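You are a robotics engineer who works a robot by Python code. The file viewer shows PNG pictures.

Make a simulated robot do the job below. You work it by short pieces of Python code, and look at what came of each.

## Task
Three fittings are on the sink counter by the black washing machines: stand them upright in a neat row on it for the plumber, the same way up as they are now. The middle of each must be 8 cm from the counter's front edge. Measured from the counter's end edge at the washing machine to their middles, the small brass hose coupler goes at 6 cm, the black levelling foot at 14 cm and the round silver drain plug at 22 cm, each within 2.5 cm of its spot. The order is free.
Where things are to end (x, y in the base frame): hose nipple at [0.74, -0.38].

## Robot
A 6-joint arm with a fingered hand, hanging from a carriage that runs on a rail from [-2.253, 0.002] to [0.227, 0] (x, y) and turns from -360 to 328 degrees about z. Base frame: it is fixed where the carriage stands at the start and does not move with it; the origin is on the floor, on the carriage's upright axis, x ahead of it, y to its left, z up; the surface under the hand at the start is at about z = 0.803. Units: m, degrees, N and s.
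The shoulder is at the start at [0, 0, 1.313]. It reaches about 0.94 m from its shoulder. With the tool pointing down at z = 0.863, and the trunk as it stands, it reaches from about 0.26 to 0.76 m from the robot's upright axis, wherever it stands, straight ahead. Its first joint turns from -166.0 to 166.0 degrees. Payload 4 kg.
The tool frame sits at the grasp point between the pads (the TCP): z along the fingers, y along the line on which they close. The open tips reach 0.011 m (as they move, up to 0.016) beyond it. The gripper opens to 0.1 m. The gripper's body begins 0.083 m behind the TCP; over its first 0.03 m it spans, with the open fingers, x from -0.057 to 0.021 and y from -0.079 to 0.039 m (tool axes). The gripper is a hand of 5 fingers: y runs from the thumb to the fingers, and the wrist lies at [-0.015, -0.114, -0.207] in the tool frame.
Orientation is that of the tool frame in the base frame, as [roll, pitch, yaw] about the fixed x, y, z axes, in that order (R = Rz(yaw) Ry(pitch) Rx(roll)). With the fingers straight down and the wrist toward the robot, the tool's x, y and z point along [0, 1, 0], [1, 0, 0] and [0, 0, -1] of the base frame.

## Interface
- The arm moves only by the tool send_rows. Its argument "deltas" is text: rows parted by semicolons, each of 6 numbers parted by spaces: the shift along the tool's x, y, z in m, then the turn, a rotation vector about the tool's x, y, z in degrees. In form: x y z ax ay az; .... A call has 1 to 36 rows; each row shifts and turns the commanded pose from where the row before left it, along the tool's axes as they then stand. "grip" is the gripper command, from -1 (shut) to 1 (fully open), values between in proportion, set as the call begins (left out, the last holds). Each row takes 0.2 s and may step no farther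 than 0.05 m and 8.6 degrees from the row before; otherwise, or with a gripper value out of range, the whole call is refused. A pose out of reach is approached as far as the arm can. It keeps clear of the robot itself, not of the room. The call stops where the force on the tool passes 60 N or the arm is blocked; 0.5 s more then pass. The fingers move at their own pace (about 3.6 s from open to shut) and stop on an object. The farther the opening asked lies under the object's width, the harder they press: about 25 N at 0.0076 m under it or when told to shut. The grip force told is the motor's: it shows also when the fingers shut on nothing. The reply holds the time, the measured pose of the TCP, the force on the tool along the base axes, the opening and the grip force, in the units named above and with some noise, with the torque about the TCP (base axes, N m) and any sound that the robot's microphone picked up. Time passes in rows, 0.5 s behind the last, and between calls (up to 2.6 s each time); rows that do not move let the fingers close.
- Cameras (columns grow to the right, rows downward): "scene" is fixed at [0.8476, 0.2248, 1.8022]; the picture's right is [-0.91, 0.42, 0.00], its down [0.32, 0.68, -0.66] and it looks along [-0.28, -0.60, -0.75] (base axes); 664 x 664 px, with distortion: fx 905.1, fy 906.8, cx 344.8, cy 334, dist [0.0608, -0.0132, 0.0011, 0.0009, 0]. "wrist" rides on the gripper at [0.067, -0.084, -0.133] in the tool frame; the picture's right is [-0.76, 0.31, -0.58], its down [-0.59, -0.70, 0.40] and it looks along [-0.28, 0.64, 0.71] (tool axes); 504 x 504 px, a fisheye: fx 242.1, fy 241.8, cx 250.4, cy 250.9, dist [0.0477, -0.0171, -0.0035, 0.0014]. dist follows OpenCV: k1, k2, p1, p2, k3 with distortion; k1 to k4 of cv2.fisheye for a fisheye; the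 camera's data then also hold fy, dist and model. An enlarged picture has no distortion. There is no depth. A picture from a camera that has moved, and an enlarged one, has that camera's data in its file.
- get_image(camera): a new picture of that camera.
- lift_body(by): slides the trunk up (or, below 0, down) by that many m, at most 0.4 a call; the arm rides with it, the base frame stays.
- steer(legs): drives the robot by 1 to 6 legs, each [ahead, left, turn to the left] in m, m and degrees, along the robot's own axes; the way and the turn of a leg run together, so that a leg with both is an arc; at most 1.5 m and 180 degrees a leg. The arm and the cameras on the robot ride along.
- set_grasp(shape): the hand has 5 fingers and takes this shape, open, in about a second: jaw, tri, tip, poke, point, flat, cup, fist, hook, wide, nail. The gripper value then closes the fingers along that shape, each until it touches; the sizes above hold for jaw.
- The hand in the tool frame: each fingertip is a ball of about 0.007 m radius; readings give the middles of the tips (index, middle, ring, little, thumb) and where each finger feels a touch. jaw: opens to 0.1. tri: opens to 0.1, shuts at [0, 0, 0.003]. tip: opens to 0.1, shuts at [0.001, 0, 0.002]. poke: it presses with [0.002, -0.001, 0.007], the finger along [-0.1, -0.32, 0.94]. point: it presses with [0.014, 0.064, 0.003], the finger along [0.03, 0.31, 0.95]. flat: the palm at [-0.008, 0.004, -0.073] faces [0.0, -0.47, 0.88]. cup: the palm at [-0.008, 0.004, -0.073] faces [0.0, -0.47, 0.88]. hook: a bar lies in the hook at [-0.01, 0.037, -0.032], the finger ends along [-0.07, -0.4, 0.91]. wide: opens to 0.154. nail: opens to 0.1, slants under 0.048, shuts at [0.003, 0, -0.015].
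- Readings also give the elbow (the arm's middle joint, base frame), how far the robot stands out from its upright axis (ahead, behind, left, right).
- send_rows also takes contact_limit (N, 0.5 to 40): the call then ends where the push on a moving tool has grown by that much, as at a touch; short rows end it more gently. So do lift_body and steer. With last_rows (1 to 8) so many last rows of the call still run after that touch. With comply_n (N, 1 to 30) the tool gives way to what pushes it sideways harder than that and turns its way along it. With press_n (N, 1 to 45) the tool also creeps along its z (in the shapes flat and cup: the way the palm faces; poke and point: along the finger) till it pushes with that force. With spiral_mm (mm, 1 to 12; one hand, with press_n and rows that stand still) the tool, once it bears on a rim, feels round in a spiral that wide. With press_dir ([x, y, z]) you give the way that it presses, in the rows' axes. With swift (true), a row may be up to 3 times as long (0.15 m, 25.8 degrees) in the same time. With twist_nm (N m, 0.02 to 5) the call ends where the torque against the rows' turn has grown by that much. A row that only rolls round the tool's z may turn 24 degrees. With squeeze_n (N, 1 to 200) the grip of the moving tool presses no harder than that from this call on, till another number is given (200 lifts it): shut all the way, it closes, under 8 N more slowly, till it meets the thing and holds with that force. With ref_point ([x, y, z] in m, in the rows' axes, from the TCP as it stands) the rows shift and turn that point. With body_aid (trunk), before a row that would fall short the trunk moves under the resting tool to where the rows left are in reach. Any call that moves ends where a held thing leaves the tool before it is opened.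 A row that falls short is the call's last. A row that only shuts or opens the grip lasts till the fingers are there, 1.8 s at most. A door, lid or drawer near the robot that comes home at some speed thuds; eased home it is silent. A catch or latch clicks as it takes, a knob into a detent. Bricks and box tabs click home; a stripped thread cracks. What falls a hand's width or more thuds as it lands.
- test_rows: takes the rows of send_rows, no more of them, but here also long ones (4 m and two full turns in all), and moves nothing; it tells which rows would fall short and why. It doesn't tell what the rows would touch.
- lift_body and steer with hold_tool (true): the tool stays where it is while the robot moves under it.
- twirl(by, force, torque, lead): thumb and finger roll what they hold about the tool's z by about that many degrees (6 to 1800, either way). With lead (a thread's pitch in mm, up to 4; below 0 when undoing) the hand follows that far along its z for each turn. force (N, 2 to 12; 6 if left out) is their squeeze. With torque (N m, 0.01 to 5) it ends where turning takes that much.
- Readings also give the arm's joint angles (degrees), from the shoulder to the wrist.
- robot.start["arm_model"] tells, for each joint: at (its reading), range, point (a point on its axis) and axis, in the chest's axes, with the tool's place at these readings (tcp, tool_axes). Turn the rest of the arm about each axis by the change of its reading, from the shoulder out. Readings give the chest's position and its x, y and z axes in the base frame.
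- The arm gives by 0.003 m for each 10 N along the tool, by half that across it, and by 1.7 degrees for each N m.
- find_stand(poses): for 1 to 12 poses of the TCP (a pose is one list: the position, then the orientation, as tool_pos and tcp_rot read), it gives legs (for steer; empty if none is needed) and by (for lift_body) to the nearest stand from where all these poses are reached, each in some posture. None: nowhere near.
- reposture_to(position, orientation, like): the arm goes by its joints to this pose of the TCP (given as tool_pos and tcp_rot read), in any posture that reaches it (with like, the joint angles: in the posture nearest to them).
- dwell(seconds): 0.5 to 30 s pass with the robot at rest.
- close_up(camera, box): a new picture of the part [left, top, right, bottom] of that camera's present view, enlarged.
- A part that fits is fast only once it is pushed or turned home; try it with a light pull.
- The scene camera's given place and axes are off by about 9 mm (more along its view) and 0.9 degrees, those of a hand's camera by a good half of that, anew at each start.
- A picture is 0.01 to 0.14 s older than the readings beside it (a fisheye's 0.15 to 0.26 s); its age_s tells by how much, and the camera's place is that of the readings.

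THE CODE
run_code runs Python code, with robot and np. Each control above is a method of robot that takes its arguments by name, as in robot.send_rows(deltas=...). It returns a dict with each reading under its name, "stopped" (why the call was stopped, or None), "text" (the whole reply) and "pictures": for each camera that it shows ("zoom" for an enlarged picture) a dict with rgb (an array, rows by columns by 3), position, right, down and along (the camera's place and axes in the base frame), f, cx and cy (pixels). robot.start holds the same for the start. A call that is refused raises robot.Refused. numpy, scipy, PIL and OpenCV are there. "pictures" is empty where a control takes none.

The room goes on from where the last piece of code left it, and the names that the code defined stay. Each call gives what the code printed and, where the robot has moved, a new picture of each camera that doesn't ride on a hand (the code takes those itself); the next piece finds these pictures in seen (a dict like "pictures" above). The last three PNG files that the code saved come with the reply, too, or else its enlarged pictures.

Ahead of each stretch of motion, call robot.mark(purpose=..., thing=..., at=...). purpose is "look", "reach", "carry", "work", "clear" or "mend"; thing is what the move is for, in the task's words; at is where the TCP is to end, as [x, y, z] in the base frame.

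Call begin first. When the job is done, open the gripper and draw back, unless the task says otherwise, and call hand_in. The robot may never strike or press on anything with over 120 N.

Request:
begin()

```text
The code runs in /workdir/runs/start0.
time: 0.0
tool_pos: [0.492, -0.443, 0.981]
tcp_rot: [-180.0, 0.0, 90.0]
contact_force: [-0.1, -0.9, -0.8]
wrist_torque: [-0.01, -0.01, 0.01]
gripper_width: 0.0997
grip_force: 0.0
shape: jaw
fingertips: [[0.0061, 0.0549, 0.0003], [-0.0114, 0.0569, 0.004], [-0.0281, 0.0575, -0.0003], [-0.0424, 0.0534, -0.0209], [0.0002, -0.0582, 0.003]]
joint angles: [58.0, 57.2, 0.0, 50.8, -83.7, -59.1, 30.7]
elbow: [0.1771, -0.2839, 1.1439]
trunk travel left (down, up): [-0.586, 0.014]
robot x, y, heading: [0.0022, -0.0014, 0.2]
stands out: [0.564, 0.098, 0.099, 0.552]
chest position: [-0.0002, -0.0009, 1.3121]
chest axes: [[1.0, 0.0, 0.0], [0.0, 1.0, 0.0], [0.0, 0.0, 1.0]]
at 0 s; pictures: scene
```

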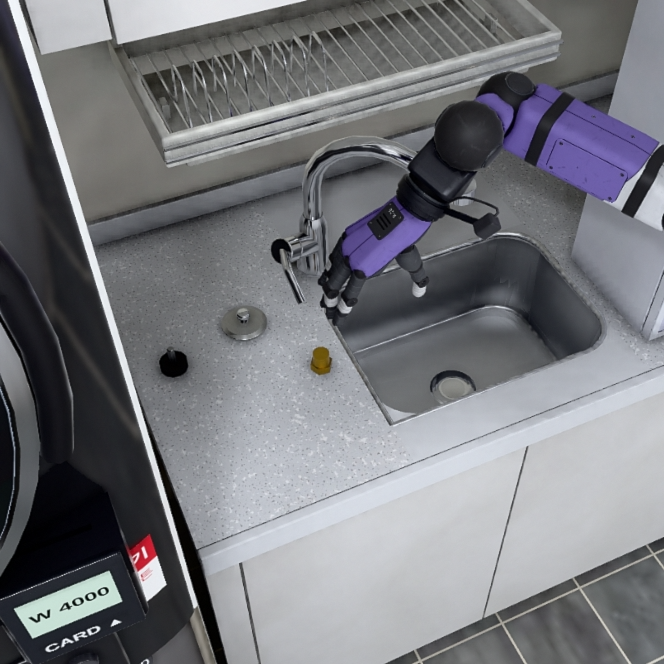

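```python
import numpy as np, cv2
from PIL import Image
print({k:v for k,v in robot.start.items() if k not in ('pictures','text')})
for k,p in robot.start['pictures'].items():
    print(k,{a:b for a,b in p.items() if a!='rgb'})
w=robot.get_image(camera='wrist')
print(w['text'])
pw=w['pictures']['wrist']; print({a:b for a,b in pw.items() if a!='rgb'})
Image.fromarray(pw['rgb']).resize((1008,1008),Image.LANCZOS).save('w0.png')
z=robot.close_up(camera='scene',box=[130,250,370,490])
pz=z['pictures']['zoom']; print({a:b for a,b in pz.items() if a!='rgb'}, pz['rgb'].shape)
Image.fromarray(pz['rgb']).save('z0.png')
```

```text
{'stopped': None, 'time': 0.0, 'tool_pos': [0.492, -0.443, 0.981], 'tcp_rot': [-180.0, 0.0, 90.0], 'contact_force': [-0.1, -0.9, -0.8], 'wrist_torque': [-0.01, -0.01, 0.01], 'gripper_width': 0.0997, 'grip_force': 0.0, 'shape': 'jaw', 'fingertips': [[0.0061, 0.0549, 0.0003], [-0.0114, 0.0569, 0.004], [-0.0281, 0.0575, -0.0003], [-0.0424, 0.0534, -0.0209], [0.0002, -0.0582, 0.003]], 'joint angles': [58.0, 57.2, 0.0, 50.8, -83.7, -59.1, 30.7], 'elbow': [0.1771, -0.2839, 1.1439], 'trunk travel left (down, up)': [-0.586, 0.014], 'robot x, y, heading': [0.0022, -0.0014, 0.2], 'stands out': [0.564, 0.098, 0.099, 0.552], 'chest position': [-0.0002, -0.0009, 1.3121], 'chest axes': [[1.0, 0.0, 0.0], [0.0, 1.0, 0.0], [0.0, 0.0, 1.0]], 'arm_model': {'at': [57.95, 57.22, 0.0, 50.8, -83.65, -59.12, 30.71], 'range': [[-164.0, 164.0], [-66.0, 124.0], [0.0, 0.0], [2.0, 147.0], [-84.0, 84.0], [-115.0, 115.0], [-172.0, 172.0]], 'point': [[0.0, 0.0, 0.1028], [0.0, 0.0, 0.0], [0.0497, -0.0793, -0.0603], [0.1764, -0.2817, -0.1694], [0.3085, -0.4928, -0.1279], [0.3787, -0.4586, -0.1252], [0.4208, -0.4586, -0.1811]], 'axis': [[0.0, 0.0, -1.0], [-0.8476, -0.5306, 0.0], [0.0, 0.0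, 0.0], [-0.8476, -0.5306, 0.0], [0.1641, -0.2621, -0.951], [0.4078, -0.8598, 0.3073], [0.6018, 0.0, -0.7986]], 'slides': [False, False, False, False, False, False, False], 'tcp': [0.4929, -0.4436, -0.3321], 'tool_axes': [[0.0001, 1.0, 0.0], [1.0, -0.0001, 0.0], [0.0, 0.0, -1.0]]}}
scene {'position': array([0.8476, 0.2248, 1.8022]), 'right': array([-0.9055,  0.4245,  0.    ]), 'down': array([ 0.3193,  0.6812, -0.6588]), 'along': array([-0.2796, -0.5965, -0.7523]), 'f': 905.1, 'cx': 344.8, 'cy': 334.0, 'fy': 906.8, 'dist': array([ 0.0608, -0.0132,  0.0011,  0.0009,  0.    ]), 'model': 'radial', 'age_s': 0.042}
wrist {'position': array([ 0.4072, -0.3769,  1.1141]), 'right': array([ 0.305 , -0.7566,  0.5784]), 'down': array([-0.7043, -0.588 , -0.3979]), 'along': array([ 0.6412, -0.286 , -0.7122]), 'f': 242.1, 'cx': 250.4, 'cy': 250.9, 'fy': 241.8, 'dist': array([ 0.0477, -0.0171, -0.0035,  0.0014]), 'model': 'fisheye', 'age_s': 0.21}
taken
{'position': array([ 0.4072, -0.3769,  1.1141]), 'right': array([ 0.305 , -0.7566,  0.5784]), 'down': array([-0.7043, -0.588 , -0.3979]), 'along': array([ 0.6412, -0.286 , -0.7122]), 'f': 242.1, 'cx': 250.4, 'cy': 250.9, 'fy': 241.8, 'dist': array([ 0.0477, -0.0171, -0.0035,  0.0014]), 'model': 'fisheye', 'age_s': 0.21}
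{'position': array([0.8476, 0.2248, 1.8022]), 'right': array([-0.9055,  0.4245,  0.    ]), 'down': array([ 0.3193,  0.6812, -0.6588]), 'along': array([-0.2796, -0.5965, -0.7523]), 'f': 2510.3, 'cx': 594.0, 'cy': 232.8, 'age_s': 0.042} (664, 664, 3)
at 0 s; pictures: w0.png, z0.png
```

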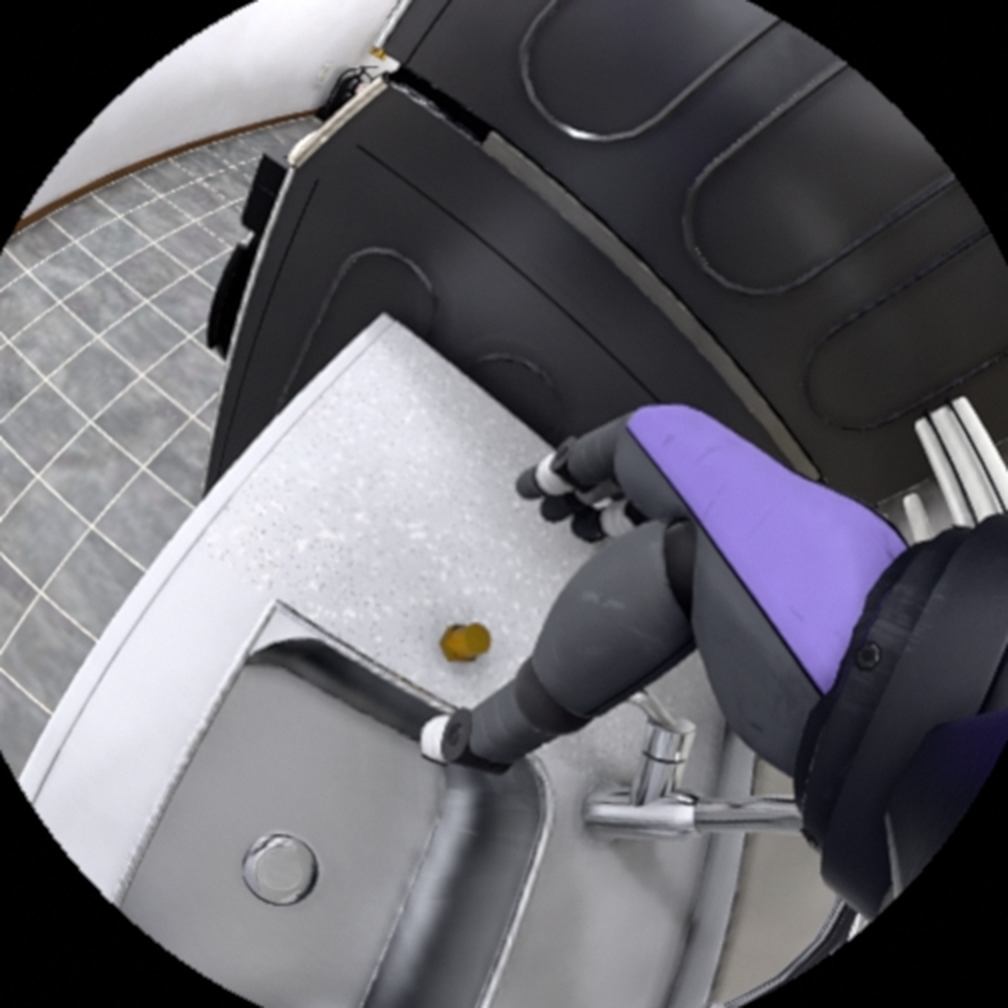

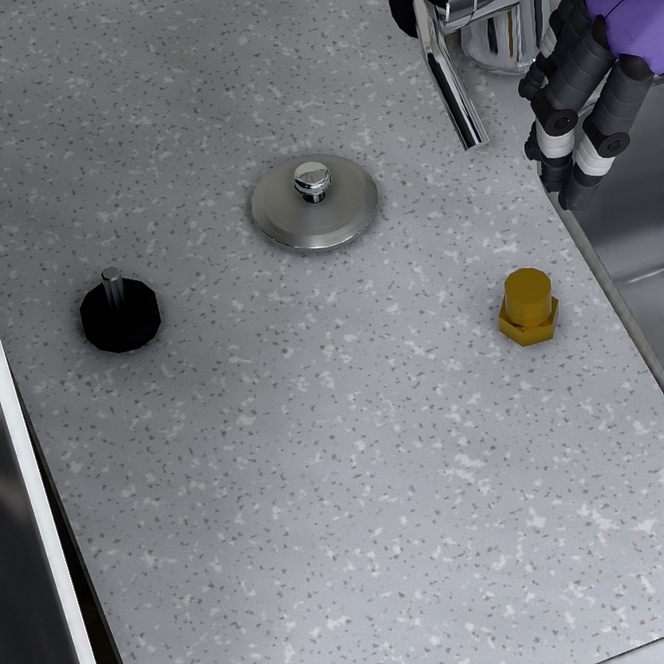

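```python
from scipy.spatial.transform import Rotation as Rot
def ray(p,u,v):
    K=np.array([[p['f'],0,p['cx']],[0,p.get('fy',p['f']),p['cy']],[0,0,1.]])
    pt=np.array([[[u,v]]],float)
    if p.get('model')=='fisheye': n=cv2.fisheye.undistortPoints(pt,K,np.array(p['dist'],float))[0,0]
    elif p.get('dist') is not None: n=cv2.undistortPoints(pt,K,np.array(p['dist'],float))[0,0]
    else: n=np.array([(u-p['cx'])/p['f'],(v-p['cy'])/p['f']])
    d=n[0]*np.array(p['right'])+n[1]*np.array(p['down'])+np.array(p['along'])
    return np.array(p['position'],float),d/np.linalg.norm(d)
def onz(p,u,v,z):
    o,d=ray(p,u,v); return o+d*(z-o[2])/d[2]
def tri(*rs):
    A=np.zeros((3,3));b=np.zeros(3)
    for o,d in rs:
        M=np.eye(3)-np.outer(d,d);A+=M;b+=M@o
    x=np.linalg.solve(A,b)
    return x,[np.linalg.norm(np.cross(x-o,d)) for o,d in rs]
def proj(p,X):
    X=np.atleast_2d(np.array(X,float))-p['position']
    C=np.stack([X@p['right'],X@p['down'],X@p['along']],1)
    K=np.array([[p['f'],0,p['cx']],[0,p.get('fy',p['f']),p['cy']],[0,0,1.]])
    if p.get('model')=='fisheye': return cv2.fisheye.projectPoints(C[None],np.zeros(3),np.zeros(3),K,np.array(p['dist'],float))[0][0]
    return cv2.projectPoints(C,np.zeros(3),np.zeros(3),K,np.array(p['dist'],float) if p.get('dist') is not None else None)[0][:,0]
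np.set_printoptions(precision=4,suppress=True)
ps=robot.start['pictures']['scene']; pw0=pw
print('corner',tri(ray(ps,197,549.5),ray(pw,385/2,314/2)))
print('sinkcorner',tri(ray(ps,390,425),ray(pw,277/2,601/2)))
print('brass top',tri(ray(pz,527,285),ray(pw,475/2,638/2)))
for n,uv in dict(corner=(197,549.5),front2=(660,366),end2=(128,370),brass=(321,366),foot=(173,364),plug=(244,324),back=(95,246),back2=(300,187)).items():
    print(n,onz(ps,*uv,0.803))
zs={}
for n,b in dict(foot=[143,332,203,392],plug=[214,292,274,352],brass=[291,330,351,390]).items():
    zs[n]=robot.close_up(camera='scene',box=b)['pictures']['zoom']
    Image.fromarray(zs[n]['rgb']).save(n+'.png')
    print({a:b for a,b in zs[n].items() if a in('f','cx','cy')})
```

```text
corner (array([ 0.7826, -0.3171,  0.8143]), [np.float64(0.006894189156630025), np.float64(0.006894189156630053)])
sinkcorner (array([ 0.4964, -0.3862,  0.8182]), [np.float64(0.0015182979355330864), np.float64(0.001518297935533276)])
brass top (array([ 0.5383, -0.5077,  0.8512]), [np.float64(0.0037450821660099482), np.float64(0.0037450821660099227)])
corner [ 0.7849 -0.3304  0.803 ]
front2 [ 0.0985 -0.3244  0.803 ]
end2 [ 0.7825 -0.6366  0.803 ]
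brass [ 0.5326 -0.5271  0.803 ]
foot [ 0.7217 -0.6201  0.803 ]
plug [ 0.6031 -0.6487  0.803 ]
back [ 0.7582 -0.9057  0.803 ]
back2 [ 0.4042 -0.9016  0.803 ]
{'f': 10051.4, 'cx': 2236.1, 'cy': 22.8}
{'f': 10023.8, 'cx': 1447.4, 'cy': 464.6}
{'f': 10023.8, 'cx': 595.5, 'cy': 45.1}
at 0 s; pictures: foot.png, plug.png, brass.png
```

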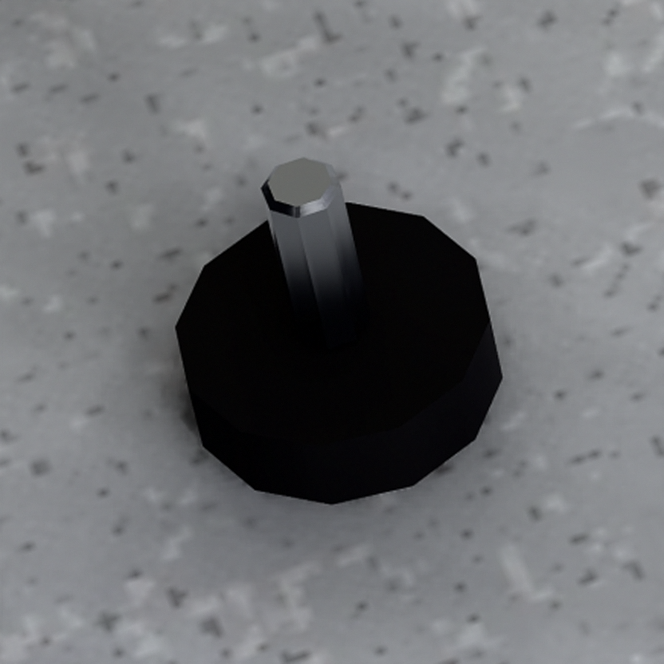

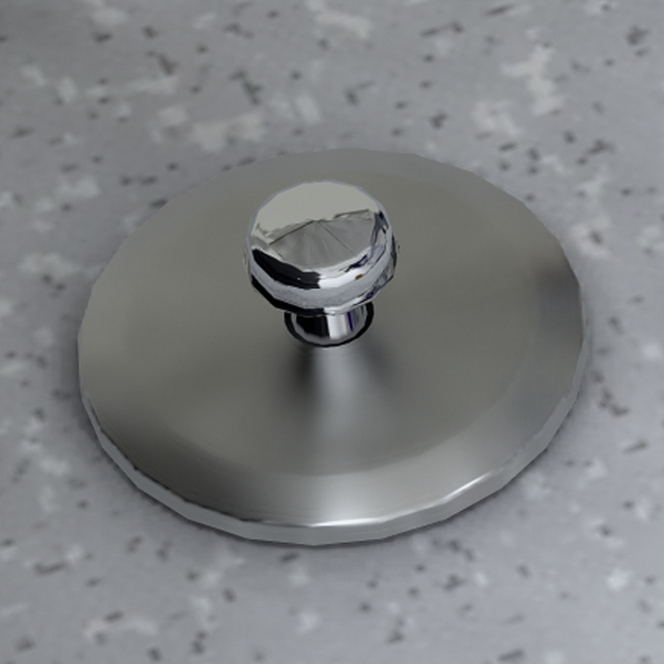

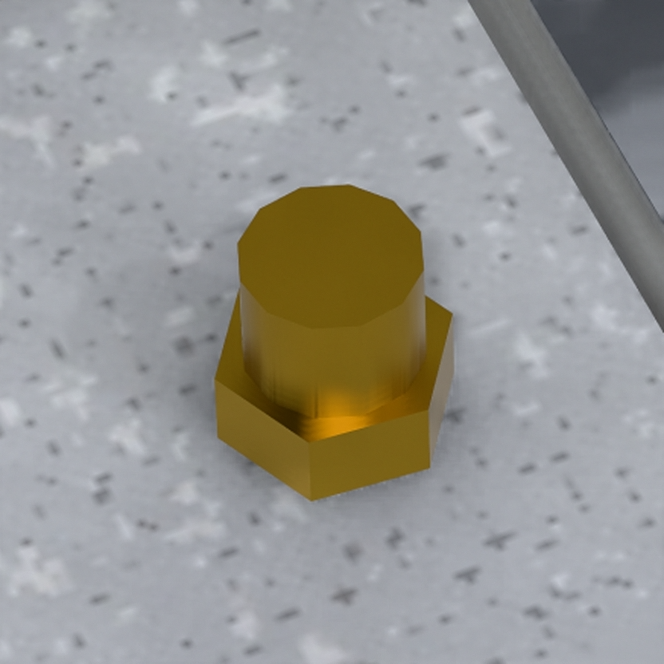

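```python
for n,(c,b) in dict(corner=('scene',[170,510,260,600]),hand=('scene',[305,215,445,355]),wcorner=('wrist',[130,130,330,330])).items():
    zs[n]=robot.close_up(camera=c,box=b)['pictures']['zoom']
    Image.fromarray(zs[n]['rgb']).save(n+'.png')
    print({a:b for a,b in zs[n].items() if a!='rgb'},zs[n]['rgb'].shape)
```

```text
{'position': array([0.8476, 0.2248, 1.8022]), 'right': array([-0.9055,  0.4245,  0.    ]), 'down': array([ 0.3193,  0.6812, -0.6588]), 'along': array([-0.2796, -0.5965, -0.7523]), 'f': 6694.7, 'cx': 1287.7, 'cy': -1290.4, 'age_s': 0.042} (664, 664, 3)
{'position': array([0.8476, 0.2248, 1.8022]), 'right': array([-0.9055,  0.4245,  0.    ]), 'down': array([ 0.3193,  0.6812, -0.6588]), 'along': array([-0.2796, -0.5965, -0.7523]), 'f': 4297.6, 'cx': 188.8, 'cy': 564.0, 'age_s': 0.042} (664, 664, 3)
{'position': array([ 0.4072, -0.3769,  1.1141]), 'right': array([ 0.305 , -0.7566,  0.5784]), 'down': array([-0.7043, -0.588 , -0.3979]), 'along': array([ 0.6412, -0.286 , -0.7122]), 'f': 528.8, 'cx': 309.1, 'cy': 310.6, 'age_s': 0.21} (504, 504, 3)
at 0 s; pictures: corner.png, hand.png, wcorner.png
```

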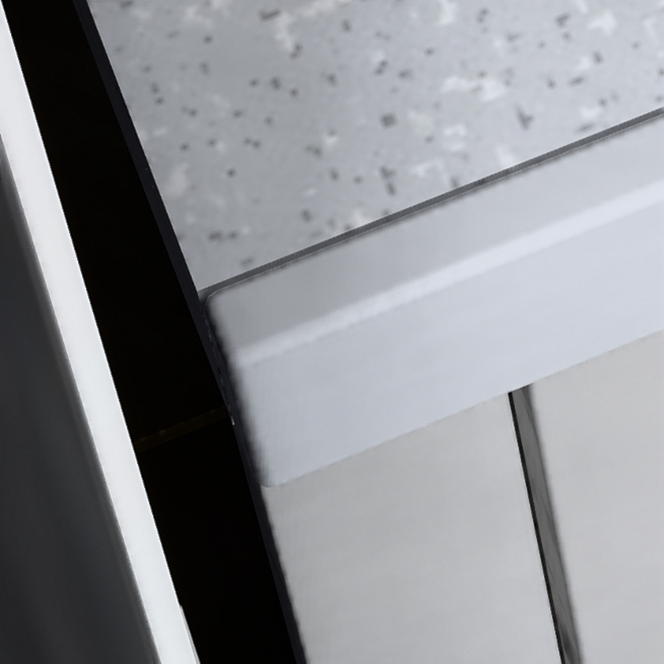

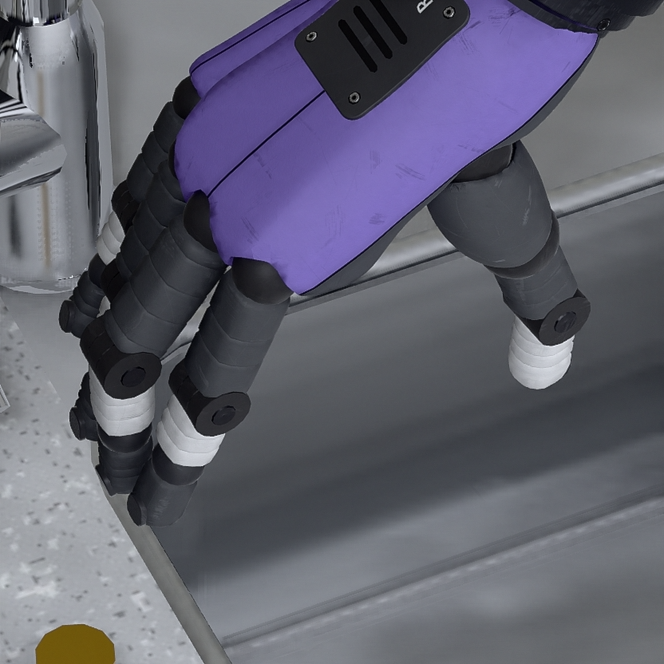

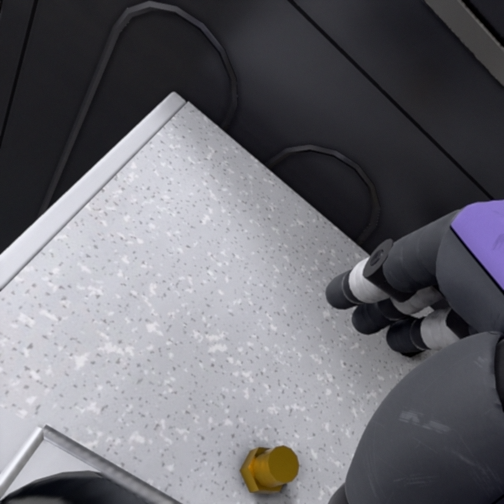

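```python
R0=Rot.from_euler('xyz',robot.start['tcp_rot'],degrees=True).as_matrix(); p0=np.array(robot.start['tool_pos'])
tips=p0+np.array(robot.start['fingertips'])@R0.T
print(tips)
def draw(p,pts,name,sc=1):
    im=np.ascontiguousarray(cv2.resize(p['rgb'],None,fx=sc,fy=sc,interpolation=cv2.INTER_CUBIC))
    for u,v in proj(p,pts):
        cv2.drawMarker(im,(int(round((u+.5)*sc-.5)),int(round((v+.5)*sc-.5))),(255,0,0),cv2.MARKER_CROSS,10,1)
    Image.fromarray(im).save(name)
draw(zs['hand'],tips,'a.png');draw(zs['wcorner'],tips,'b.png',2)
print('scene inner corner',onz(zs['corner'],199,291,0.803),'outer',onz(zs['corner'],232,368,0.803))
print('wrist inner',onz(zs['wcorner'],188,101,0.803),'outer',onz(zs['wcorner'],173,91,0.803),onz(zs['wcorner'],0,253,0.803),onz(zs['wcorner'],360,247,0.803))
print('sinkcorner',onz(ps,390,425,0.805),onz(zs['wcorner'],44,425,0.805))
# ortho maps
def ortho(p,z=0.803,x0=0.4,x1=0.85,y0=-0.72,y1=-0.27,res=0.0005):
    xs=np.arange(x0,x1,res);ys=np.arange(y1,y0,-res)
    X,Y=np.meshgrid(xs,ys)
    uv=proj(p,np.stack([X.ravel(),Y.ravel(),np.full(X.size,z)],1)).reshape(*X.shape,2).astype(np.float32)
    return cv2.remap(p['rgb'],uv[...,0],uv[...,1],cv2.INTER_CUBIC)
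zs['cnt']=robot.close_up(camera='scene',box=[120,280,420,580])['pictures']['zoom']
o1=ortho(zs['cnt']);o2=ortho(zs['wcorner'])
Image.fromarray(np.hstack([o1,o2])).save('c.png')
```

```text
[[ 0.5469 -0.4369  0.9807]
 [ 0.5489 -0.4544  0.977 ]
 [ 0.5495 -0.4711  0.9813]
 [ 0.5454 -0.4854  1.0019]
 [ 0.4338 -0.4428  0.978 ]]
scene inner corner [ 0.785  -0.3306  0.803 ] outer [ 0.7846 -0.3151  0.803 ]
wrist inner [ 0.7924 -0.3224  0.803 ] outer [ 0.7895 -0.3085  0.803 ] [ 0.5739 -0.3088  0.803 ] [ 0.7932 -0.5242  0.803 ]
sinkcorner [ 0.4909 -0.3931  0.805 ] [ 0.5026 -0.3865  0.805 ]
at 0 s; pictures: a.png, b.png, c.png
```

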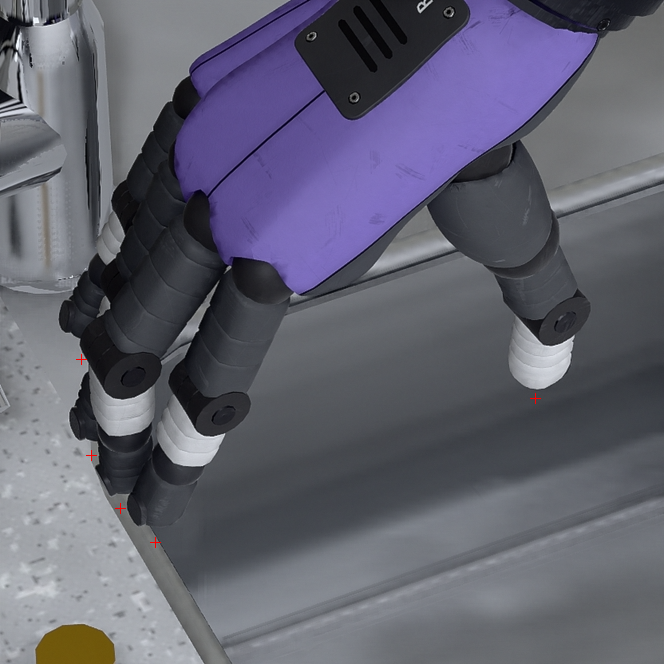

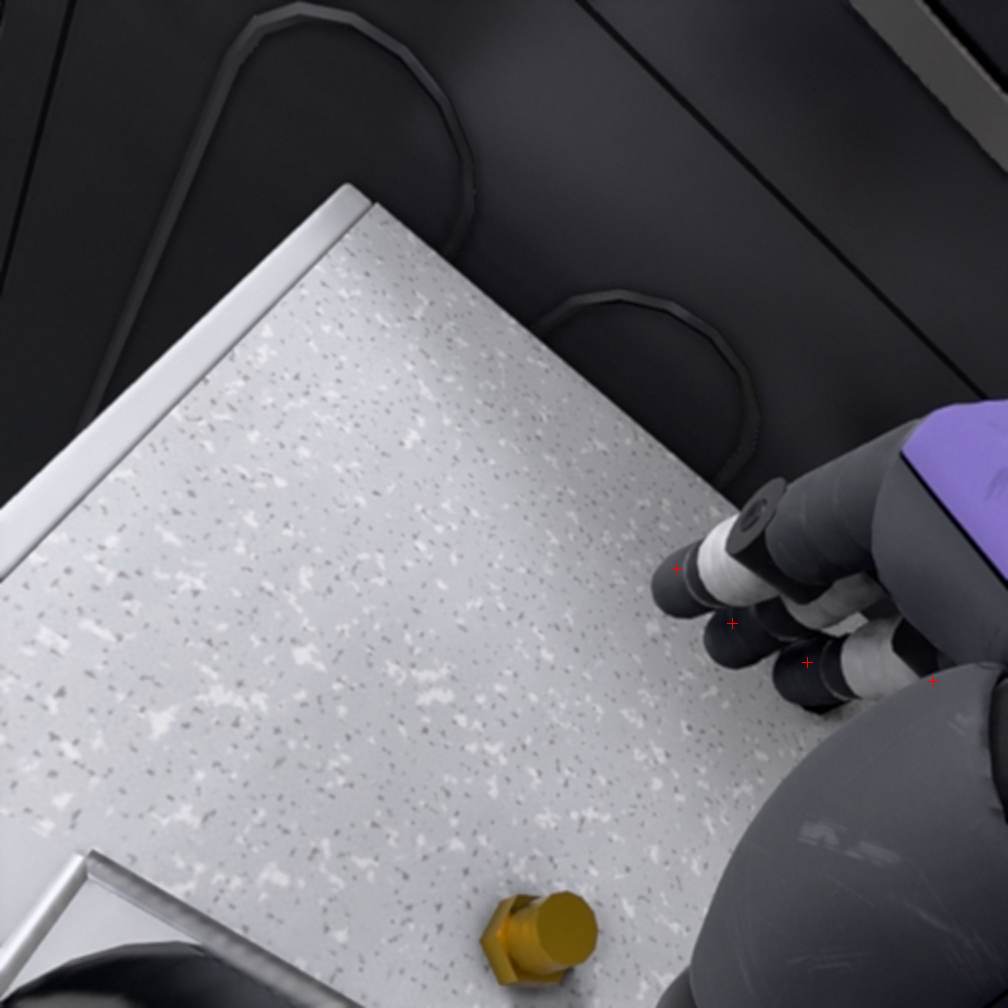

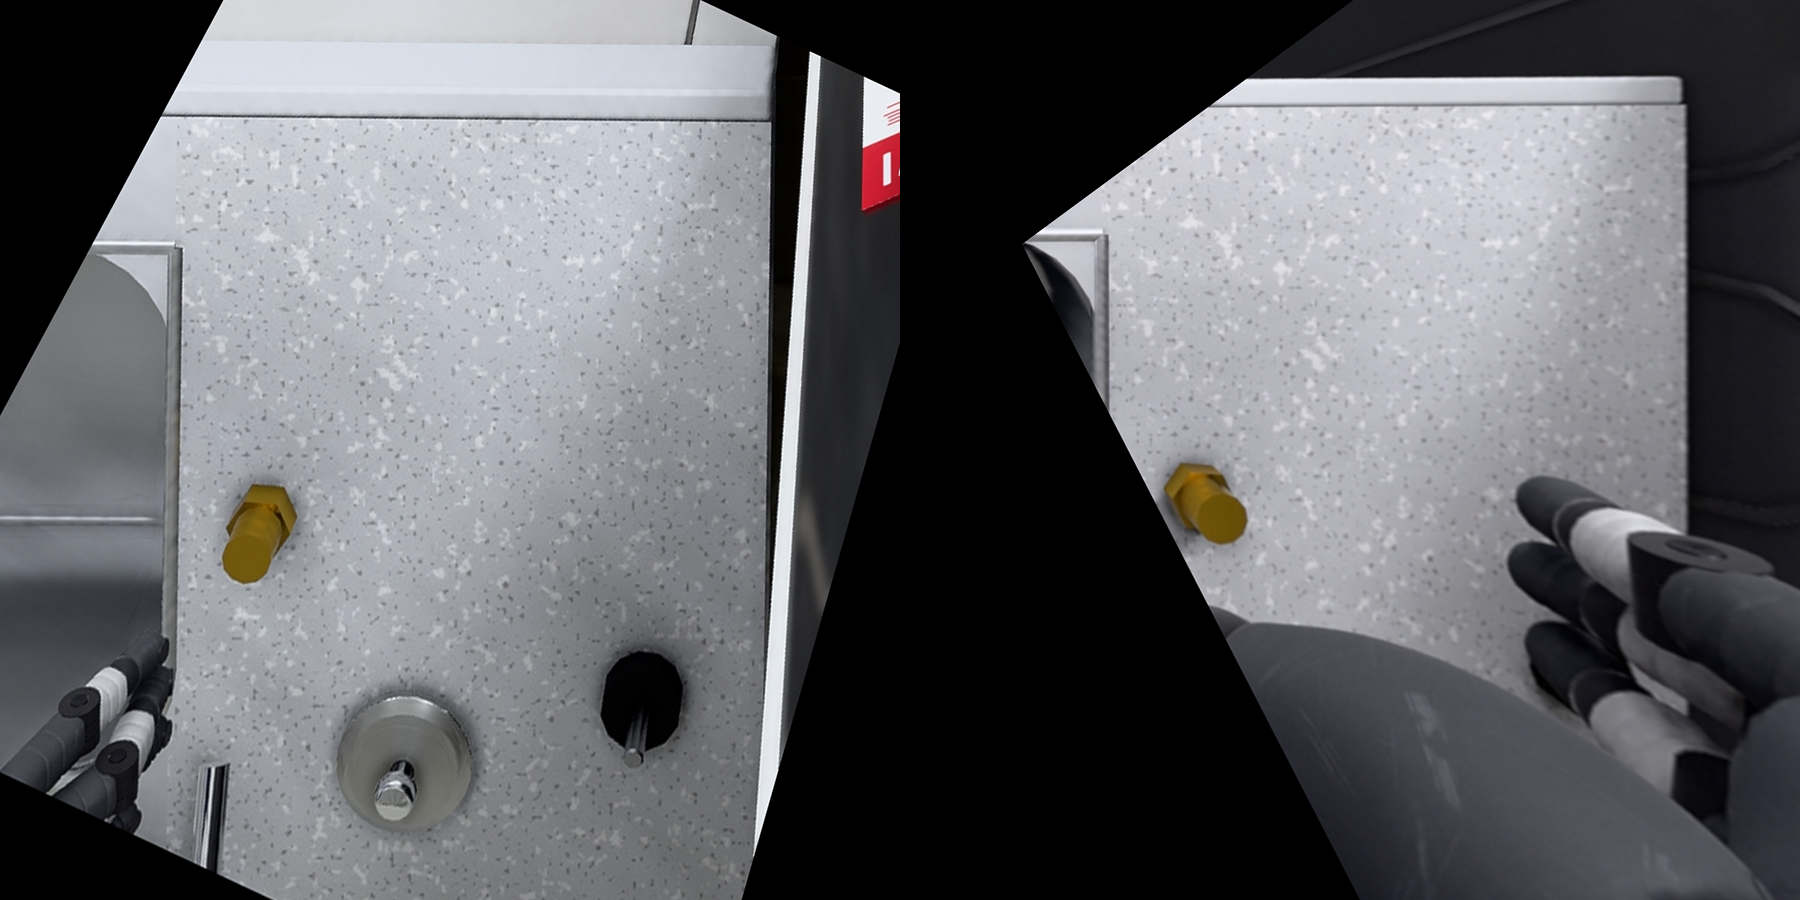

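```python
from scipy.optimize import least_squares
def hp(im):
    g=cv2.cvtColor(im,cv2.COLOR_RGB2GRAY).astype(np.float32)
    return cv2.GaussianBlur(g,(0,0),1.3)-cv2.GaussianBlur(g,(0,0),8)
def matches(pa,pb,thr=0.65,S=40,W=24,step=36):
    A=hp(ortho(pa));B=hp(ortho(pb));out=[]
    for r in range(130,900-W-S,step):
        for c in range(215,770,step):
            t=A[r-W:r+W+1,c-W:c+W+1]
            if t.std()<1 or t.std()>9: continue
            m=cv2.matchTemplate(B[r-W-S:r+W+S+1,c-W-S:c+W+S+1],t,cv2.TM_CCOEFF_NORMED)
            _,mx,_,(j,i)=cv2.minMaxLoc(m)
            if mx<thr or min(i,j)==0 or max(i,j)==2*S: continue
            dj=.5*(m[i,j-1]-m[i,j+1])/(m[i,j-1]-2*m[i,j]+m[i,j+1]);di=.5*(m[i-1,j]-m[i+1,j])/(m[i-1,j]-2*m[i,j]+m[i+1,j])
            Xa=[0.4+c*.0005,-0.27-r*.0005,.803];Xb=[0.4+(c+j+dj-S)*.0005,-0.27-(r+i+di-S)*.0005,.803]
            out.append((proj(pa,Xa)[0],proj(pb,Xb)[0]))
    return out
def camdir(p,uvs):
    M=np.array([p['right'],p['down'],p['along']])
    return np.array([M@ray(p,*uv)[1] for uv in uvs])
def corr(p,x):
    M=np.array([p['right'],p['down'],p['along']]).T
    M2=M@Rot.from_rotvec(x[3:6]).as_matrix()
    q=dict(p);q['position']=np.array(p['position'])+M@x[:3];q['right'],q['down'],q['along']=M2.T
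    return q
def hit(p,D,z):
    M=np.array([p['right'],p['down'],p['along']]);d=D@M;o=p['position']
    return o+d*((z-o[2])/d[:,2])[:,None]
m=matches(zs['cnt'],zs['wcorner']);print(len(m))
pairs=[(zs['cnt'],camdir(zs['cnt'],[a for a,b in m]),zs['wcorner'],camdir(zs['wcorner'],[b for a,b in m]))]
pobs=[('s',zs['hand'],tips[0],(155,503),5),('s',zs['hand'],tips[1],(121,470),5),('s',zs['hand'],tips[4],(538,363),6),('s',zs['hand'],tips[3],(83,317),6),
      ('w',zs['wcorner'],tips[0],(682/2,588/2),3),('w',zs['wcorner'],tips[1],(735/2,638/2),3),('w',zs['wcorner'],tips[2],(806/2,679/2),3),('w',pw0,tips[4],(441/2,738/2),2.5)]
fe=camdir(zs['wcorner'],[(173,91),(0,253)])
fs=camdir(ps,[(197,549.5),(660,366)])
def res(x):
    r=[x[:3]/[.006,.006,.009],x[3:6]/np.radians(.6),x[6:9]/.0035,x[9:12]/np.radians(.35),[(x[12]-.803)/.002]]
    for pa,Da,pb,Db in pairs:
        r.append(((hit(corr(pa,x[:6]),Da,x[12])-hit(corr(pb,x[6:12]),Db,x[12]))[:,:2]/.001).ravel())
    for k,p,X,uv,s in pobs:
        r.append((proj(corr(p,x[:6] if k=='s' else x[6:12]),X)[0]-uv)/s)
    e=hit(corr(ps,x[:6]),fs,x[12]); r.append([(e[0,1]-e[1,1])/.003])
    return np.concatenate(r)
x0=np.zeros(13);x0[12]=.803
s=least_squares(res,x0,loss='soft_l1',x_scale=.01);cal=s.x
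print(cal, np.sqrt(np.mean(s.fun**2)),s.fun[-17:]); print(np.sqrt(np.diag(np.linalg.inv(s.jac.T@s.jac))))
S=lambda p:corr(p,cal[:6]);Wc=lambda p:corr(p,cal[6:12]);Z=cal[12]
print('corner',onz(S(zs['corner']),199,291,Z),onz(S(zs['corner']),232,368,Z),onz(Wc(zs['wcorner']),188,101,Z),onz(Wc(zs['wcorner']),173,91,Z))
print('brass top',tri(ray(S(zs['brass']),331,256),ray(Wc(zs['wcorner']),567/2,929/2)))
```

```text
180
[-0.0281  0.0088  0.0878  0.001   0.0278 -0.0163  0.0029 -0.002   0.0005
  0.0067 -0.0173  0.0132  0.8277] 4.353077916867878 [-0.3514  0.8813 -1.4102  0.0586  3.9967 -0.6221 -1.4063 -1.6328 -0.7205
 -0.396   0.1217  0.1346  0.99   -0.4769 -1.6254  4.3293  0.2306]
[0.0071 0.0039 0.0174 0.0035 0.0069 0.0036 0.0012 0.0011 0.0032 0.004
 0.0038 0.0041 0.0034]
corner [ 0.7658 -0.3211  0.8277] [ 0.7655 -0.3074  0.8277] [ 0.7676 -0.3204  0.8277] [ 0.7653 -0.3074  0.8277]
brass top (array([ 0.5371, -0.4991,  0.8546]), [np.float64(4.287531689279225e-05), np.float64(4.2875316892782426e-05)])
at 0 s; pictures: none, as the robot has not moved
```

```python
pa,Da,pb,Db=pairs[0]
A=hit(pa,Da,.803)[:,:2];B=hit(pb,Db,.803)[:,:2]
H,inl=cv2.findHomography(A*1000,B*1000,cv2.RANSAC,0.7);inl=inl.ravel()>0
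print(H,inl.sum())
print(np.hstack([A,(B-A)*1000])[::6])
```

```text
[[  0.9401  -0.0206  26.9244]
 [  0.0253   0.9556 -17.7693]
 [ -0.      -0.       1.    ]] 165
[[  0.5436  -0.353   11.0655   5.6539]
 [  0.6516  -0.353    8.723    7.28  ]
 [  0.7596  -0.353    7.3463   8.8123]
 [  0.6156  -0.371    9.5568   7.3999]
 [  0.7236  -0.371    7.9579   8.6948]
 [  0.5616  -0.389   11.1407   7.2641]
 [  0.6696  -0.389    9.0056   8.4986]
 [  0.5076  -0.407   12.7112   7.2325]
 [  0.6156  -0.407   10.3291   8.3616]
 [  0.7236  -0.407    8.5911   9.5484]
 [  0.5616  -0.425   11.757    8.223 ]
 [  0.6696  -0.425    9.6716   9.4627]
 [  0.5076  -0.443   13.4051   8.1701]
 [  0.6156  -0.443   10.924    9.3542]
 [  0.7236  -0.443    9.129   10.5239]
 [  0.5616  -0.461   12.4384   9.405 ]
 [  0.6696  -0.461   10.2871  10.4128]
 [  0.5076  -0.479   14.3011   9.5146]
 [  0.6156  -0.479   11.547   10.4729]
 [  0.7236  -0.4791   9.7828  11.4412]
 [  0.5796  -0.497   12.4121  10.6445]
 [  0.6876  -0.4971  10.5417  11.6054]
 [  0.5796  -0.515   12.8295  11.2923]
 [  0.6876  -0.5151  11.0198  11.9623]
 [  0.6336  -0.5331  12.0564  12.2383]
 [  0.6336  -0.5511  12.3597  12.6871]
 [  0.6156  -0.5691  12.8883  13.1258]
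 [  0.5436  -0.587  -17.5536 -10.7022]
 [  0.6696  -0.6051  12.5673  14.5126]
 [  0.5616  -0.6411 -16.5515   6.6257]]
at 0 s; pictures: none, as the robot has not moved
```

```python
pairs=[(pa,Da[inl],pb,Db[inl])]
s=least_squares(res,x0,x_scale=.01);cal=s.x
print(cal, np.sqrt(np.mean(s.fun**2)),s.fun[:13],s.fun[-17:]); print(np.sqrt(np.diag(np.linalg.inv(s.jac.T@s.jac))))
Z=cal[12]
print('corner',onz(S(zs['corner']),199,291,Z),onz(S(zs['corner']),232,368,Z),onz(Wc(zs['wcorner']),188,101,Z),onz(Wc(zs['wcorner']),173,91,Z))
print('brass top',tri(ray(S(zs['brass']),331,256),ray(Wc(zs['wcorner']),567/2,929/2)))
def height(p,uv,xy):
    o,d=ray(p,*uv);t=np.dot(np.array(xy)[:2]-o[:2],d[:2])/np.dot(d[:2],d[:2]);return o+t*d
b=S(zs['brass'])
for lo,hi in [((218,437),(216,379)),((311,500),(310,441)),((430,467),(430,409))]:
    X=onz(b,*lo,Z);print(X,height(b,hi,X))
h=height(b,hi,X)[2]
c=(onz(b,216,379,h)+onz(b,453,314,h))/2;print('brass c',c,np.linalg.norm(onz(b,216,379,h)-onz(b,453,314,h)));t=height(b,(331,256),c);print(t,np.linalg.norm(onz(b,238,246,t[2])-onz(b,424,266,t[2])))
b=S(zs['foot'])
X=onz(b,502,377,Z);h=height(b,(490,318),X)[2];print(X,h)
c=(onz(b,176,328,h)+onz(b,490,318,h))/2;print('foot c',c,np.linalg.norm(onz(b,176,328,h)-onz(b,490,318,h)));t=height(b,(301,181),c);print(t,np.linalg.norm(onz(b,262,188,t[2])-onz(b,341,184,t[2])))
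b=S(zs['plug'])
pts=np.array([onz(b,*uv,Z+.004) for uv in [(79,360),(583,315),(330,150),(330,526),(150,480),(520,455),(150,215),(500,190)]])
f=least_squares(lambda q:np.linalg.norm(pts[:,:2]-q[:2],axis=1)-q[2],[.6,-.6,.03]);print('plug',f.x,f.fun)
t=height(b,(318,228),f.x);print(t,np.linalg.norm(onz(b,245,262,t[2])-onz(b,398,250,t[2])),height(b,(322,256),f.x),height(b,(329,318),f.x))
zs['tap']=robot.close_up(camera='scene',box=[240,120,440,320])['pictures']['zoom'];Image.fromarray(zs['tap']['rgb']).save('a.png')
zs['wtap']=robot.close_up(camera='wrist',box=[270,310,420,460])['pictures']['zoom'];Image.fromarray(zs['wtap']['rgb']).save('b.png')
```

```text
[ 0.0063  0.      0.0014 -0.0092 -0.0065 -0.0081 -0.0013 -0.0044 -0.0113
 -0.0078 -0.004   0.0013  0.8061] 0.2653739872489968 [ 1.0477  0.0057  0.1598 -0.8764 -0.6172 -0.7765 -0.3677 -1.2608 -3.2155
 -1.2714 -0.6607  0.2067  1.5389] [ 0.695  -0.1501  0.5162 -0.4185  0.4971 -0.4384  0.5179  0.1338  0.1167
 -0.5005  0.1926 -0.431   0.2361 -1.265   0.3524  0.5952 -0.0752]
[0.004  0.0029 0.0061 0.0024 0.0036 0.0027 0.0009 0.0009 0.0014 0.0029
 0.0026 0.0024 0.0013]
corner [ 0.7885 -0.3158  0.8061] [ 0.788  -0.3006  0.8061] [ 0.7893 -0.3162  0.8061] [ 0.7865 -0.3021  0.8061]
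brass top (array([ 0.541 , -0.511 ,  0.8351]), [np.float64(0.00015681849797208393), np.float64(0.0001568184979720492)])
[ 0.5568 -0.5116  0.8061] [ 0.5567 -0.5116  0.8178]
[ 0.5501 -0.4975  0.8061] [ 0.55   -0.4974  0.818 ]
[ 0.5343 -0.4961  0.8061] [ 0.5342 -0.496   0.8178]
brass c [ 0.5411 -0.5102  0.8178] 0.03152411865312376
[ 0.5412 -0.5103  0.8357] 0.023481120320738152
[ 0.7106 -0.5886  0.8061] 0.8179382326460957
foot c [ 0.7288 -0.596   0.8179] 0.03931632233869056
[ 0.7288 -0.596   0.8458] 0.009703905533459822
plug [ 0.6122 -0.6297  0.0332] [-0.0001 -0.     -0.     -0.0002  0.      0.0002  0.0002 -0.0001]
[ 0.6121 -0.6297  0.8312] 0.019835424970317168 [ 0.6121 -0.6297  0.8257] [ 0.6122 -0.6297  0.8135]
at 0 s; pictures: a.png, b.png
```

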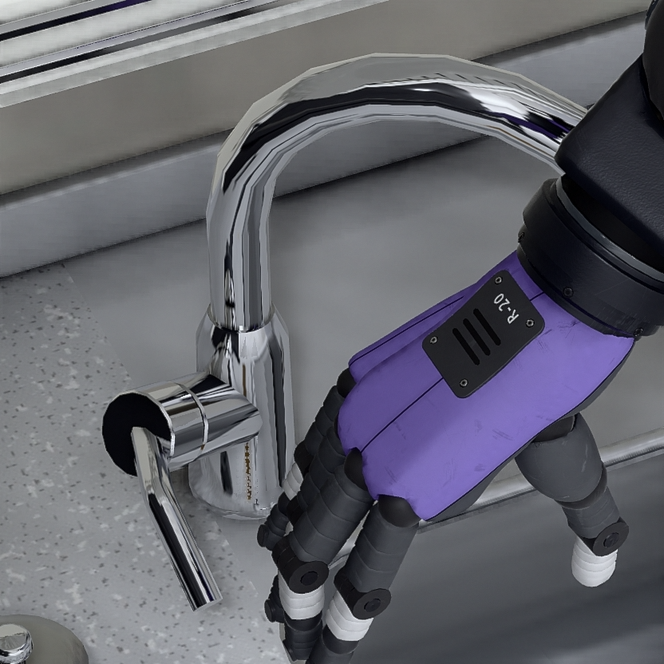

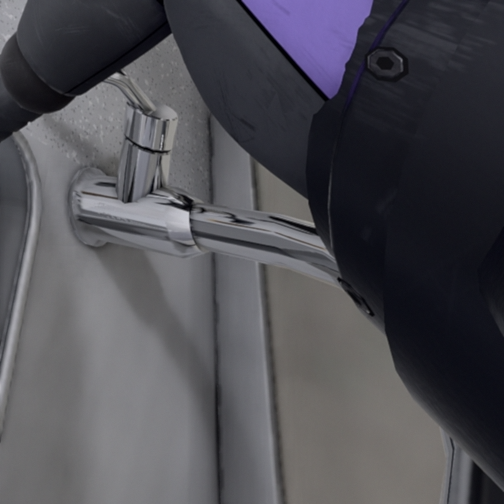

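```python
a=S(zs['tap']);b=Wc(zs['wtap'])
print('tap base',onz(a,238,487,Z),onz(b,92,206,Z))
print('collar',tri(ray(a,241,314),ray(b,188,228)))
print('lever hub',tri(ray(a,135,432),ray(b,153,112)))
print('lever tip',[onz(a,206,603,z) for z in (.85,.87,.89)])
print('washer front corner (wrist,scene)')
# rack front corner
print('rack',tri(ray(S(ps),163,140),ray(Wc(pw0),964/2,398/2)),tri(ray(S(ps),167,166),ray(Wc(pw0),918/2,422/2)))
print('washer edge',[onz(S(ps),197,606,z) for z in(.7,.8,.9)],[onz(S(ps),22,0,z) for z in(1.3,1.4,1.5)])
for uv in [(289,160),(250,240),(215,440)]:
    o,d=ray(Wc(pw0),uv[0]/2,uv[1]/2);print([o+d*(x-o[0])/d[0] for x in (.80,.81,.82)])
am=robot.start['arm_model']
idx=[0,1,3,4,5,6]
Q0=np.array(am['at']);PT=np.array(am['point']);AX=np.array(am['axis']);RG=np.array(am['range'])
def fk(q,chest):
    R=np.eye(3);t=np.zeros(3);pts=[]
    for i in idx:
        pts.append(R@PT[i]+t+chest)
        Ri=Rot.from_rotvec(AX[i]/np.linalg.norm(AX[i])*np.radians(q[i]-Q0[i])).as_matrix()
        t=t+R@(PT[i]-Ri@PT[i]);R=R@Ri
    return R@np.array(am['tcp'])+t+chest,R@np.array(am['tool_axes']).T,np.array(pts)
def ik(p,R,chest,q0=Q0):
    def f(x):
        q=np.zeros(7);q[idx]=x;a,b,_=fk(q,chest)
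        return np.r_[a-p,.2*Rot.from_matrix(b@R.T).as_rotvec()]
    s=least_squares(f,np.clip(np.array(q0)[idx],RG[idx,0]+.01,RG[idx,1]-.01),bounds=(RG[idx,0],RG[idx,1]),gtol=1e-12)
    q=np.zeros(7);q[idx]=s.x;return q,np.linalg.norm(s.fun)
def RY(yaw): return Rot.from_euler('xyz',[180,0,yaw],degrees=True).as_matrix()
P=dict(brass=[.543,-.511,.825],foot=[.732,-.596,.82],plug=[.615,-.63,.825],tb=[.738,-.38,.825],tf=[.658,-.38,.82],tp=[.578,-.38,.825])
np.set_printoptions(precision=3,suppress=True,linewidth=170)
for ch in ([.22,0,1.312],[.22,0,1.2]):
  for yaw in (60,45,30):
    print(ch,yaw)
    for n,p in P.items():
        q,e=ik(np.array(p),RY(yaw),np.array(ch));print('  ',n,q.round(0),round(e,4),fk(q,np.array(ch))[2][2:].round(2).tolist())
```

```text
tap base [ 0.4761 -0.6968  0.8061] [ 0.4696 -0.7033  0.8061]
collar (array([ 0.4671, -0.7088,  0.8968]), [np.float64(0.002502029451569039), np.float64(0.002502029451569276)])
lever hub (array([ 0.5337, -0.6704,  0.8884]), [np.float64(0.0004062707472529032), np.float64(0.00040627074725286275)])
lever tip [array([ 0.5324, -0.5971,  0.85  ]), array([ 0.5389, -0.5798,  0.87  ]), array([ 0.5454, -0.5624,  0.89  ])]
washer front corner (wrist,scene)
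rack (array([ 0.6808, -0.6201,  1.1649]), [np.float64(0.0010054727045953704), np.float64(0.0010054727045957388)]) (array([ 0.6821, -0.6205,  1.1273]), [np.float64(0.00041594197746155703), np.float64(0.0004159419774616919)])
washer edge [array([ 0.8073, -0.2992,  0.7   ]), array([ 0.8104, -0.2514,  0.8   ]), array([ 0.8135, -0.2037,  0.9   ])] [array([ 0.7793, -0.7251,  1.3   ]), array([ 0.7917, -0.5351,  1.4   ]), array([ 0.8041, -0.3452,  1.5   ])]
[array([ 0.8   , -0.1325,  0.8762]), array([ 0.81  , -0.1265,  0.87  ]), array([ 0.82  , -0.1205,  0.8638])]
[array([ 0.8   , -0.1213,  0.7635]), array([ 0.81  , -0.1151,  0.7544]), array([ 0.82  , -0.1088,  0.7454])]
[array([ 0.8   , -0.1478,  0.3468]), array([ 0.81  , -0.1423,  0.3273]), array([ 0.82  , -0.1367,  0.3077])]
[0.22, 0, 1.312] 60
   brass [ 72.  30.   0.  72. -56. -61.  17.] 0.0 [[0.29, -0.21, 1.01], [0.36, -0.45, 1.02], [0.44, -0.47, 1.03], [0.47, -0.49, 0.98]]
   foot [ 55.  61.   0.  12. -14. -32. -11.] 0.0327 [[0.42, -0.28, 1.16], [0.55, -0.46, 1.05], [0.61, -0.51, 1.03], [0.64, -0.54, 0.98]]
   plug [ 66.  61.   0.  11. -25. -36. -15.] 0.0109 [[0.36, -0.31, 1.17], [0.45, -0.52, 1.05], [0.51, -0.57, 1.03], [0.54, -0.59, 0.98]]
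   tb [ 42.  28.   0.  74. -16. -65.   6.] 0.0 [[0.37, -0.14, 1.0], [0.56, -0.3, 1.02], [0.63, -0.34, 1.03], [0.67, -0.36, 0.98]]
   tf [ 51.  19.   0.  87. -34. -68.  15.] 0.0 [[0.32, -0.12, 0.97], [0.48, -0.32, 1.01], [0.55, -0.34, 1.03], [0.59, -0.36, 0.97]]
   tp [ 62.  15.   0.  96. -60. -68.  31.] 0.0 [[0.28, -0.12, 0.96], [0.39, -0.33, 1.02], [0.47, -0.34, 1.03], [0.51, -0.36, 0.98]]
[0.22, 0, 1.312] 45
   brass [ 67.  24.   0.  81. -35. -66.  14.] 0.0 [[0.29, -0.17, 0.99], [0.39, -0.4, 1.02], [0.45, -0.44, 1.03], [0.48, -0.47, 0.98]]
   foot [ 52.  60.   0.  12.  -4. -32.  -3.] 0.0232 [[0.43, -0.27, 1.16], [0.57, -0.44, 1.05], [0.62, -0.5, 1.03], [0.65, -0.53, 0.97]]
   plug [ 63.  54.   0.  26. -15. -43.  -4.] 0.0 [[0.36, -0.29, 1.13], [0.47, -0.5, 1.04], [0.52, -0.56, 1.03], [0.55, -0.59, 0.98]]
   tb [ 34.  27.   0.  76.  16. -65.  -6.] 0.0 [[0.39, -0.11, 1.0], [0.6, -0.25, 1.02], [0.65, -0.31, 1.03], [0.68, -0.34, 0.98]]
   tf [ 40.  16.   0.  91.   8. -70.  -4.] 0.0 [[0.33, -0.09, 0.97], [0.52, -0.25, 1.0], [0.57, -0.31, 1.03], [0.6, -0.34, 0.97]]
   tp [ 52.   8.   0. 103. -16. -74.   9.] 0.0 [[0.28, -0.07, 0.95], [0.43, -0.27, 1.0], [0.49, -0.31, 1.03], [0.52, -0.34, 0.98]]
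[0.22, 0, 1.312] 30
   brass [ 59.  20.   0.  86.   2. -69.  -1.] 0.0 [[0.31, -0.14, 0.98], [0.44, -0.35, 1.01], [0.47, -0.42, 1.03], [0.49, -0.46, 0.98]]
   foot [ 48.  60.   0.  12.   8. -32.   5.] 0.0218 [[0.45, -0.25, 1.16], [0.6, -0.42, 1.05], [0.64, -0.48, 1.03], [0.66, -0.52, 0.97]]
   plug [ 59.  49.   0.  36.   1. -48.   0.] 0.0 [[0.38, -0.26, 1.1], [0.51, -0.47, 1.04], [0.54, -0.54, 1.03], [0.57, -0.58, 0.98]]
   tb [ 27.  31.   0.  70.  43. -61. -12.] 0.0 [[0.42, -0.1, 1.01], [0.64, -0.22, 1.02], [0.67, -0.29, 1.03], [0.69, -0.33, 0.98]]
   tf [ 31.  20.   0.  87.  46. -66. -20.] 0.0 [[0.36, -0.08, 0.98], [0.57, -0.21, 1.01], [0.59, -0.29, 1.03], [0.61, -0.33, 0.97]]
   tp [ 37.  11.   0. 101.  47. -71. -27.] 0.0 [[0.31, -0.07, 0.95], [0.5, -0.21, 1.01], [0.51, -0.29, 1.03], [0.53, -0.33, 0.98]]
[0.22, 0, 1.2] 60
   brass [ 74.  39.   0.  79. -84. -66.  47.] 0.0112 [[0.29, -0.25, 0.93], [0.36, -0.48, 1.02], [0.44, -0.46, 1.02], [0.48, -0.49, 0.97]]
   foot [ 56.  71.   0.  11. -21. -44.  -6.] 0.006 [[0.42, -0.3, 1.11], [0.56, -0.5, 1.04], [0.62, -0.54, 1.03], [0.66, -0.57, 0.97]]
   plug [ 68.  60.   0.  33. -42. -56.   4.] 0.0 [[0.35, -0.32, 1.05], [0.44, -0.55, 1.03], [0.51, -0.59, 1.03], [0.55, -0.61, 0.98]]
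   tb [ 46.  36.   0.  83. -53. -78.  40.] 0.0 [[0.39, -0.18, 0.92], [0.56, -0.35, 1.01], [0.63, -0.34, 1.03], [0.67, -0.36, 0.98]]
   tf [ 55.  32.   0.  92. -84. -76.  64.] 0.0073 [[0.35, -0.19, 0.91], [0.48, -0.37, 1.02], [0.55, -0.33, 1.02], [0.59, -0.36, 0.97]]
   tp [ 63.  21.   0. 108. -84. -71.  59.] 0.0348 [[0.3, -0.15, 0.87], [0.4, -0.34, 0.99], [0.47, -0.31, 1.0], [0.51, -0.34, 0.95]]
[0.22, 0, 1.2] 45
   brass [ 71.  37.   0.  85. -83. -74.  62.] 0.0 [[0.3, -0.24, 0.93], [0.38, -0.46, 1.03], [0.45, -0.44, 1.03], [0.48, -0.47, 0.98]]
   foot [ 52.  62.   0.  29.  -7. -54.   0.] 0.0 [[0.43, -0.27, 1.06], [0.59, -0.47, 1.03], [0.64, -0.53, 1.03], [0.67, -0.56, 0.97]]
   plug [ 65.  52.   0.  50. -28. -64.   9.] 0.0 [[0.35, -0.29, 1.0], [0.46, -0.51, 1.02], [0.52, -0.56, 1.03], [0.55, -0.59, 0.98]]
   tb [ 29.  36.   0.  83.  55. -78. -41.] 0.0 [[0.44, -0.12, 0.92], [0.64, -0.23, 1.01], [0.65, -0.31, 1.03], [0.68, -0.34, 0.98]]
   tf [ 51.  31.   0.  95. -81. -86.  76.] 0.0 [[0.36, -0.18, 0.9], [0.5, -0.35, 1.02], [0.57, -0.31, 1.03], [0.6, -0.34, 0.97]]
   tp [ 60.  21.   0. 110. -84. -82.  73.] 0.0244 [[0.31, -0.15, 0.87], [0.41, -0.33, 1.0], [0.48, -0.29, 1.01], [0.52, -0.33, 0.96]]
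[0.22, 0, 1.2] 30
   brass [ 66.  30.   0.  94. -50. -85.  45.] 0.0 [[0.31, -0.2, 0.9], [0.4, -0.41, 1.0], [0.47, -0.42, 1.03], [0.49, -0.46, 0.98]]
   foot [ 47.  61.   0.  30.  13. -55.  -1.] 0.0 [[0.45, -0.25, 1.06], [0.62, -0.44, 1.02], [0.66, -0.5, 1.03], [0.68, -0.54, 0.97]]
   plug [ 59.  49.   0.  57.   2. -68.  -1.] 0.0 [[0.38, -0.26, 0.98], [0.51, -0.47, 1.01], [0.54, -0.54, 1.03], [0.57, -0.58, 0.98]]
   tb [ 42.  44.   0.  78. -84. -98. 100.] 0.0336 [[0.43, -0.19, 0.96], [0.6, -0.35, 1.06], [0.66, -0.3, 1.06], [0.68, -0.33, 1.0]]
   tf [ 48.  33.   0.  94. -84. -97.  94.] 0.0039 [[0.38, -0.17, 0.91], [0.53, -0.34, 1.03], [0.59, -0.29, 1.03], [0.61, -0.33, 0.97]]
   tp [ 53.  18.   0. 113. -44. -96.  50.] 0.0 [[0.31, -0.12, 0.86], [0.44, -0.29, 0.99], [0.51, -0.29, 1.03], [0.53, -0.33, 0.98]]
at 0 s; pictures: none, as the robot has not moved
```

```python
zs['lev']=robot.close_up(camera='scene',box=[255,215,350,310])['pictures']['zoom'];Image.fromarray(zs['lev']['rgb']).save('a.png')
zs['wlev']=robot.close_up(camera='wrist',box=[280,335,365,420])['pictures']['zoom'];Image.fromarray(zs['wlev']['rgb']).resize((1008,1008),Image.LANCZOS).save('b.png')
zs['arm']=robot.close_up(camera='scene',box=[300,40,600,340])['pictures']['zoom'];Image.fromarray(zs['arm']['rgb']).save('c.png')
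```

```text
at 0 s; pictures: a.png, b.png, c.png
```

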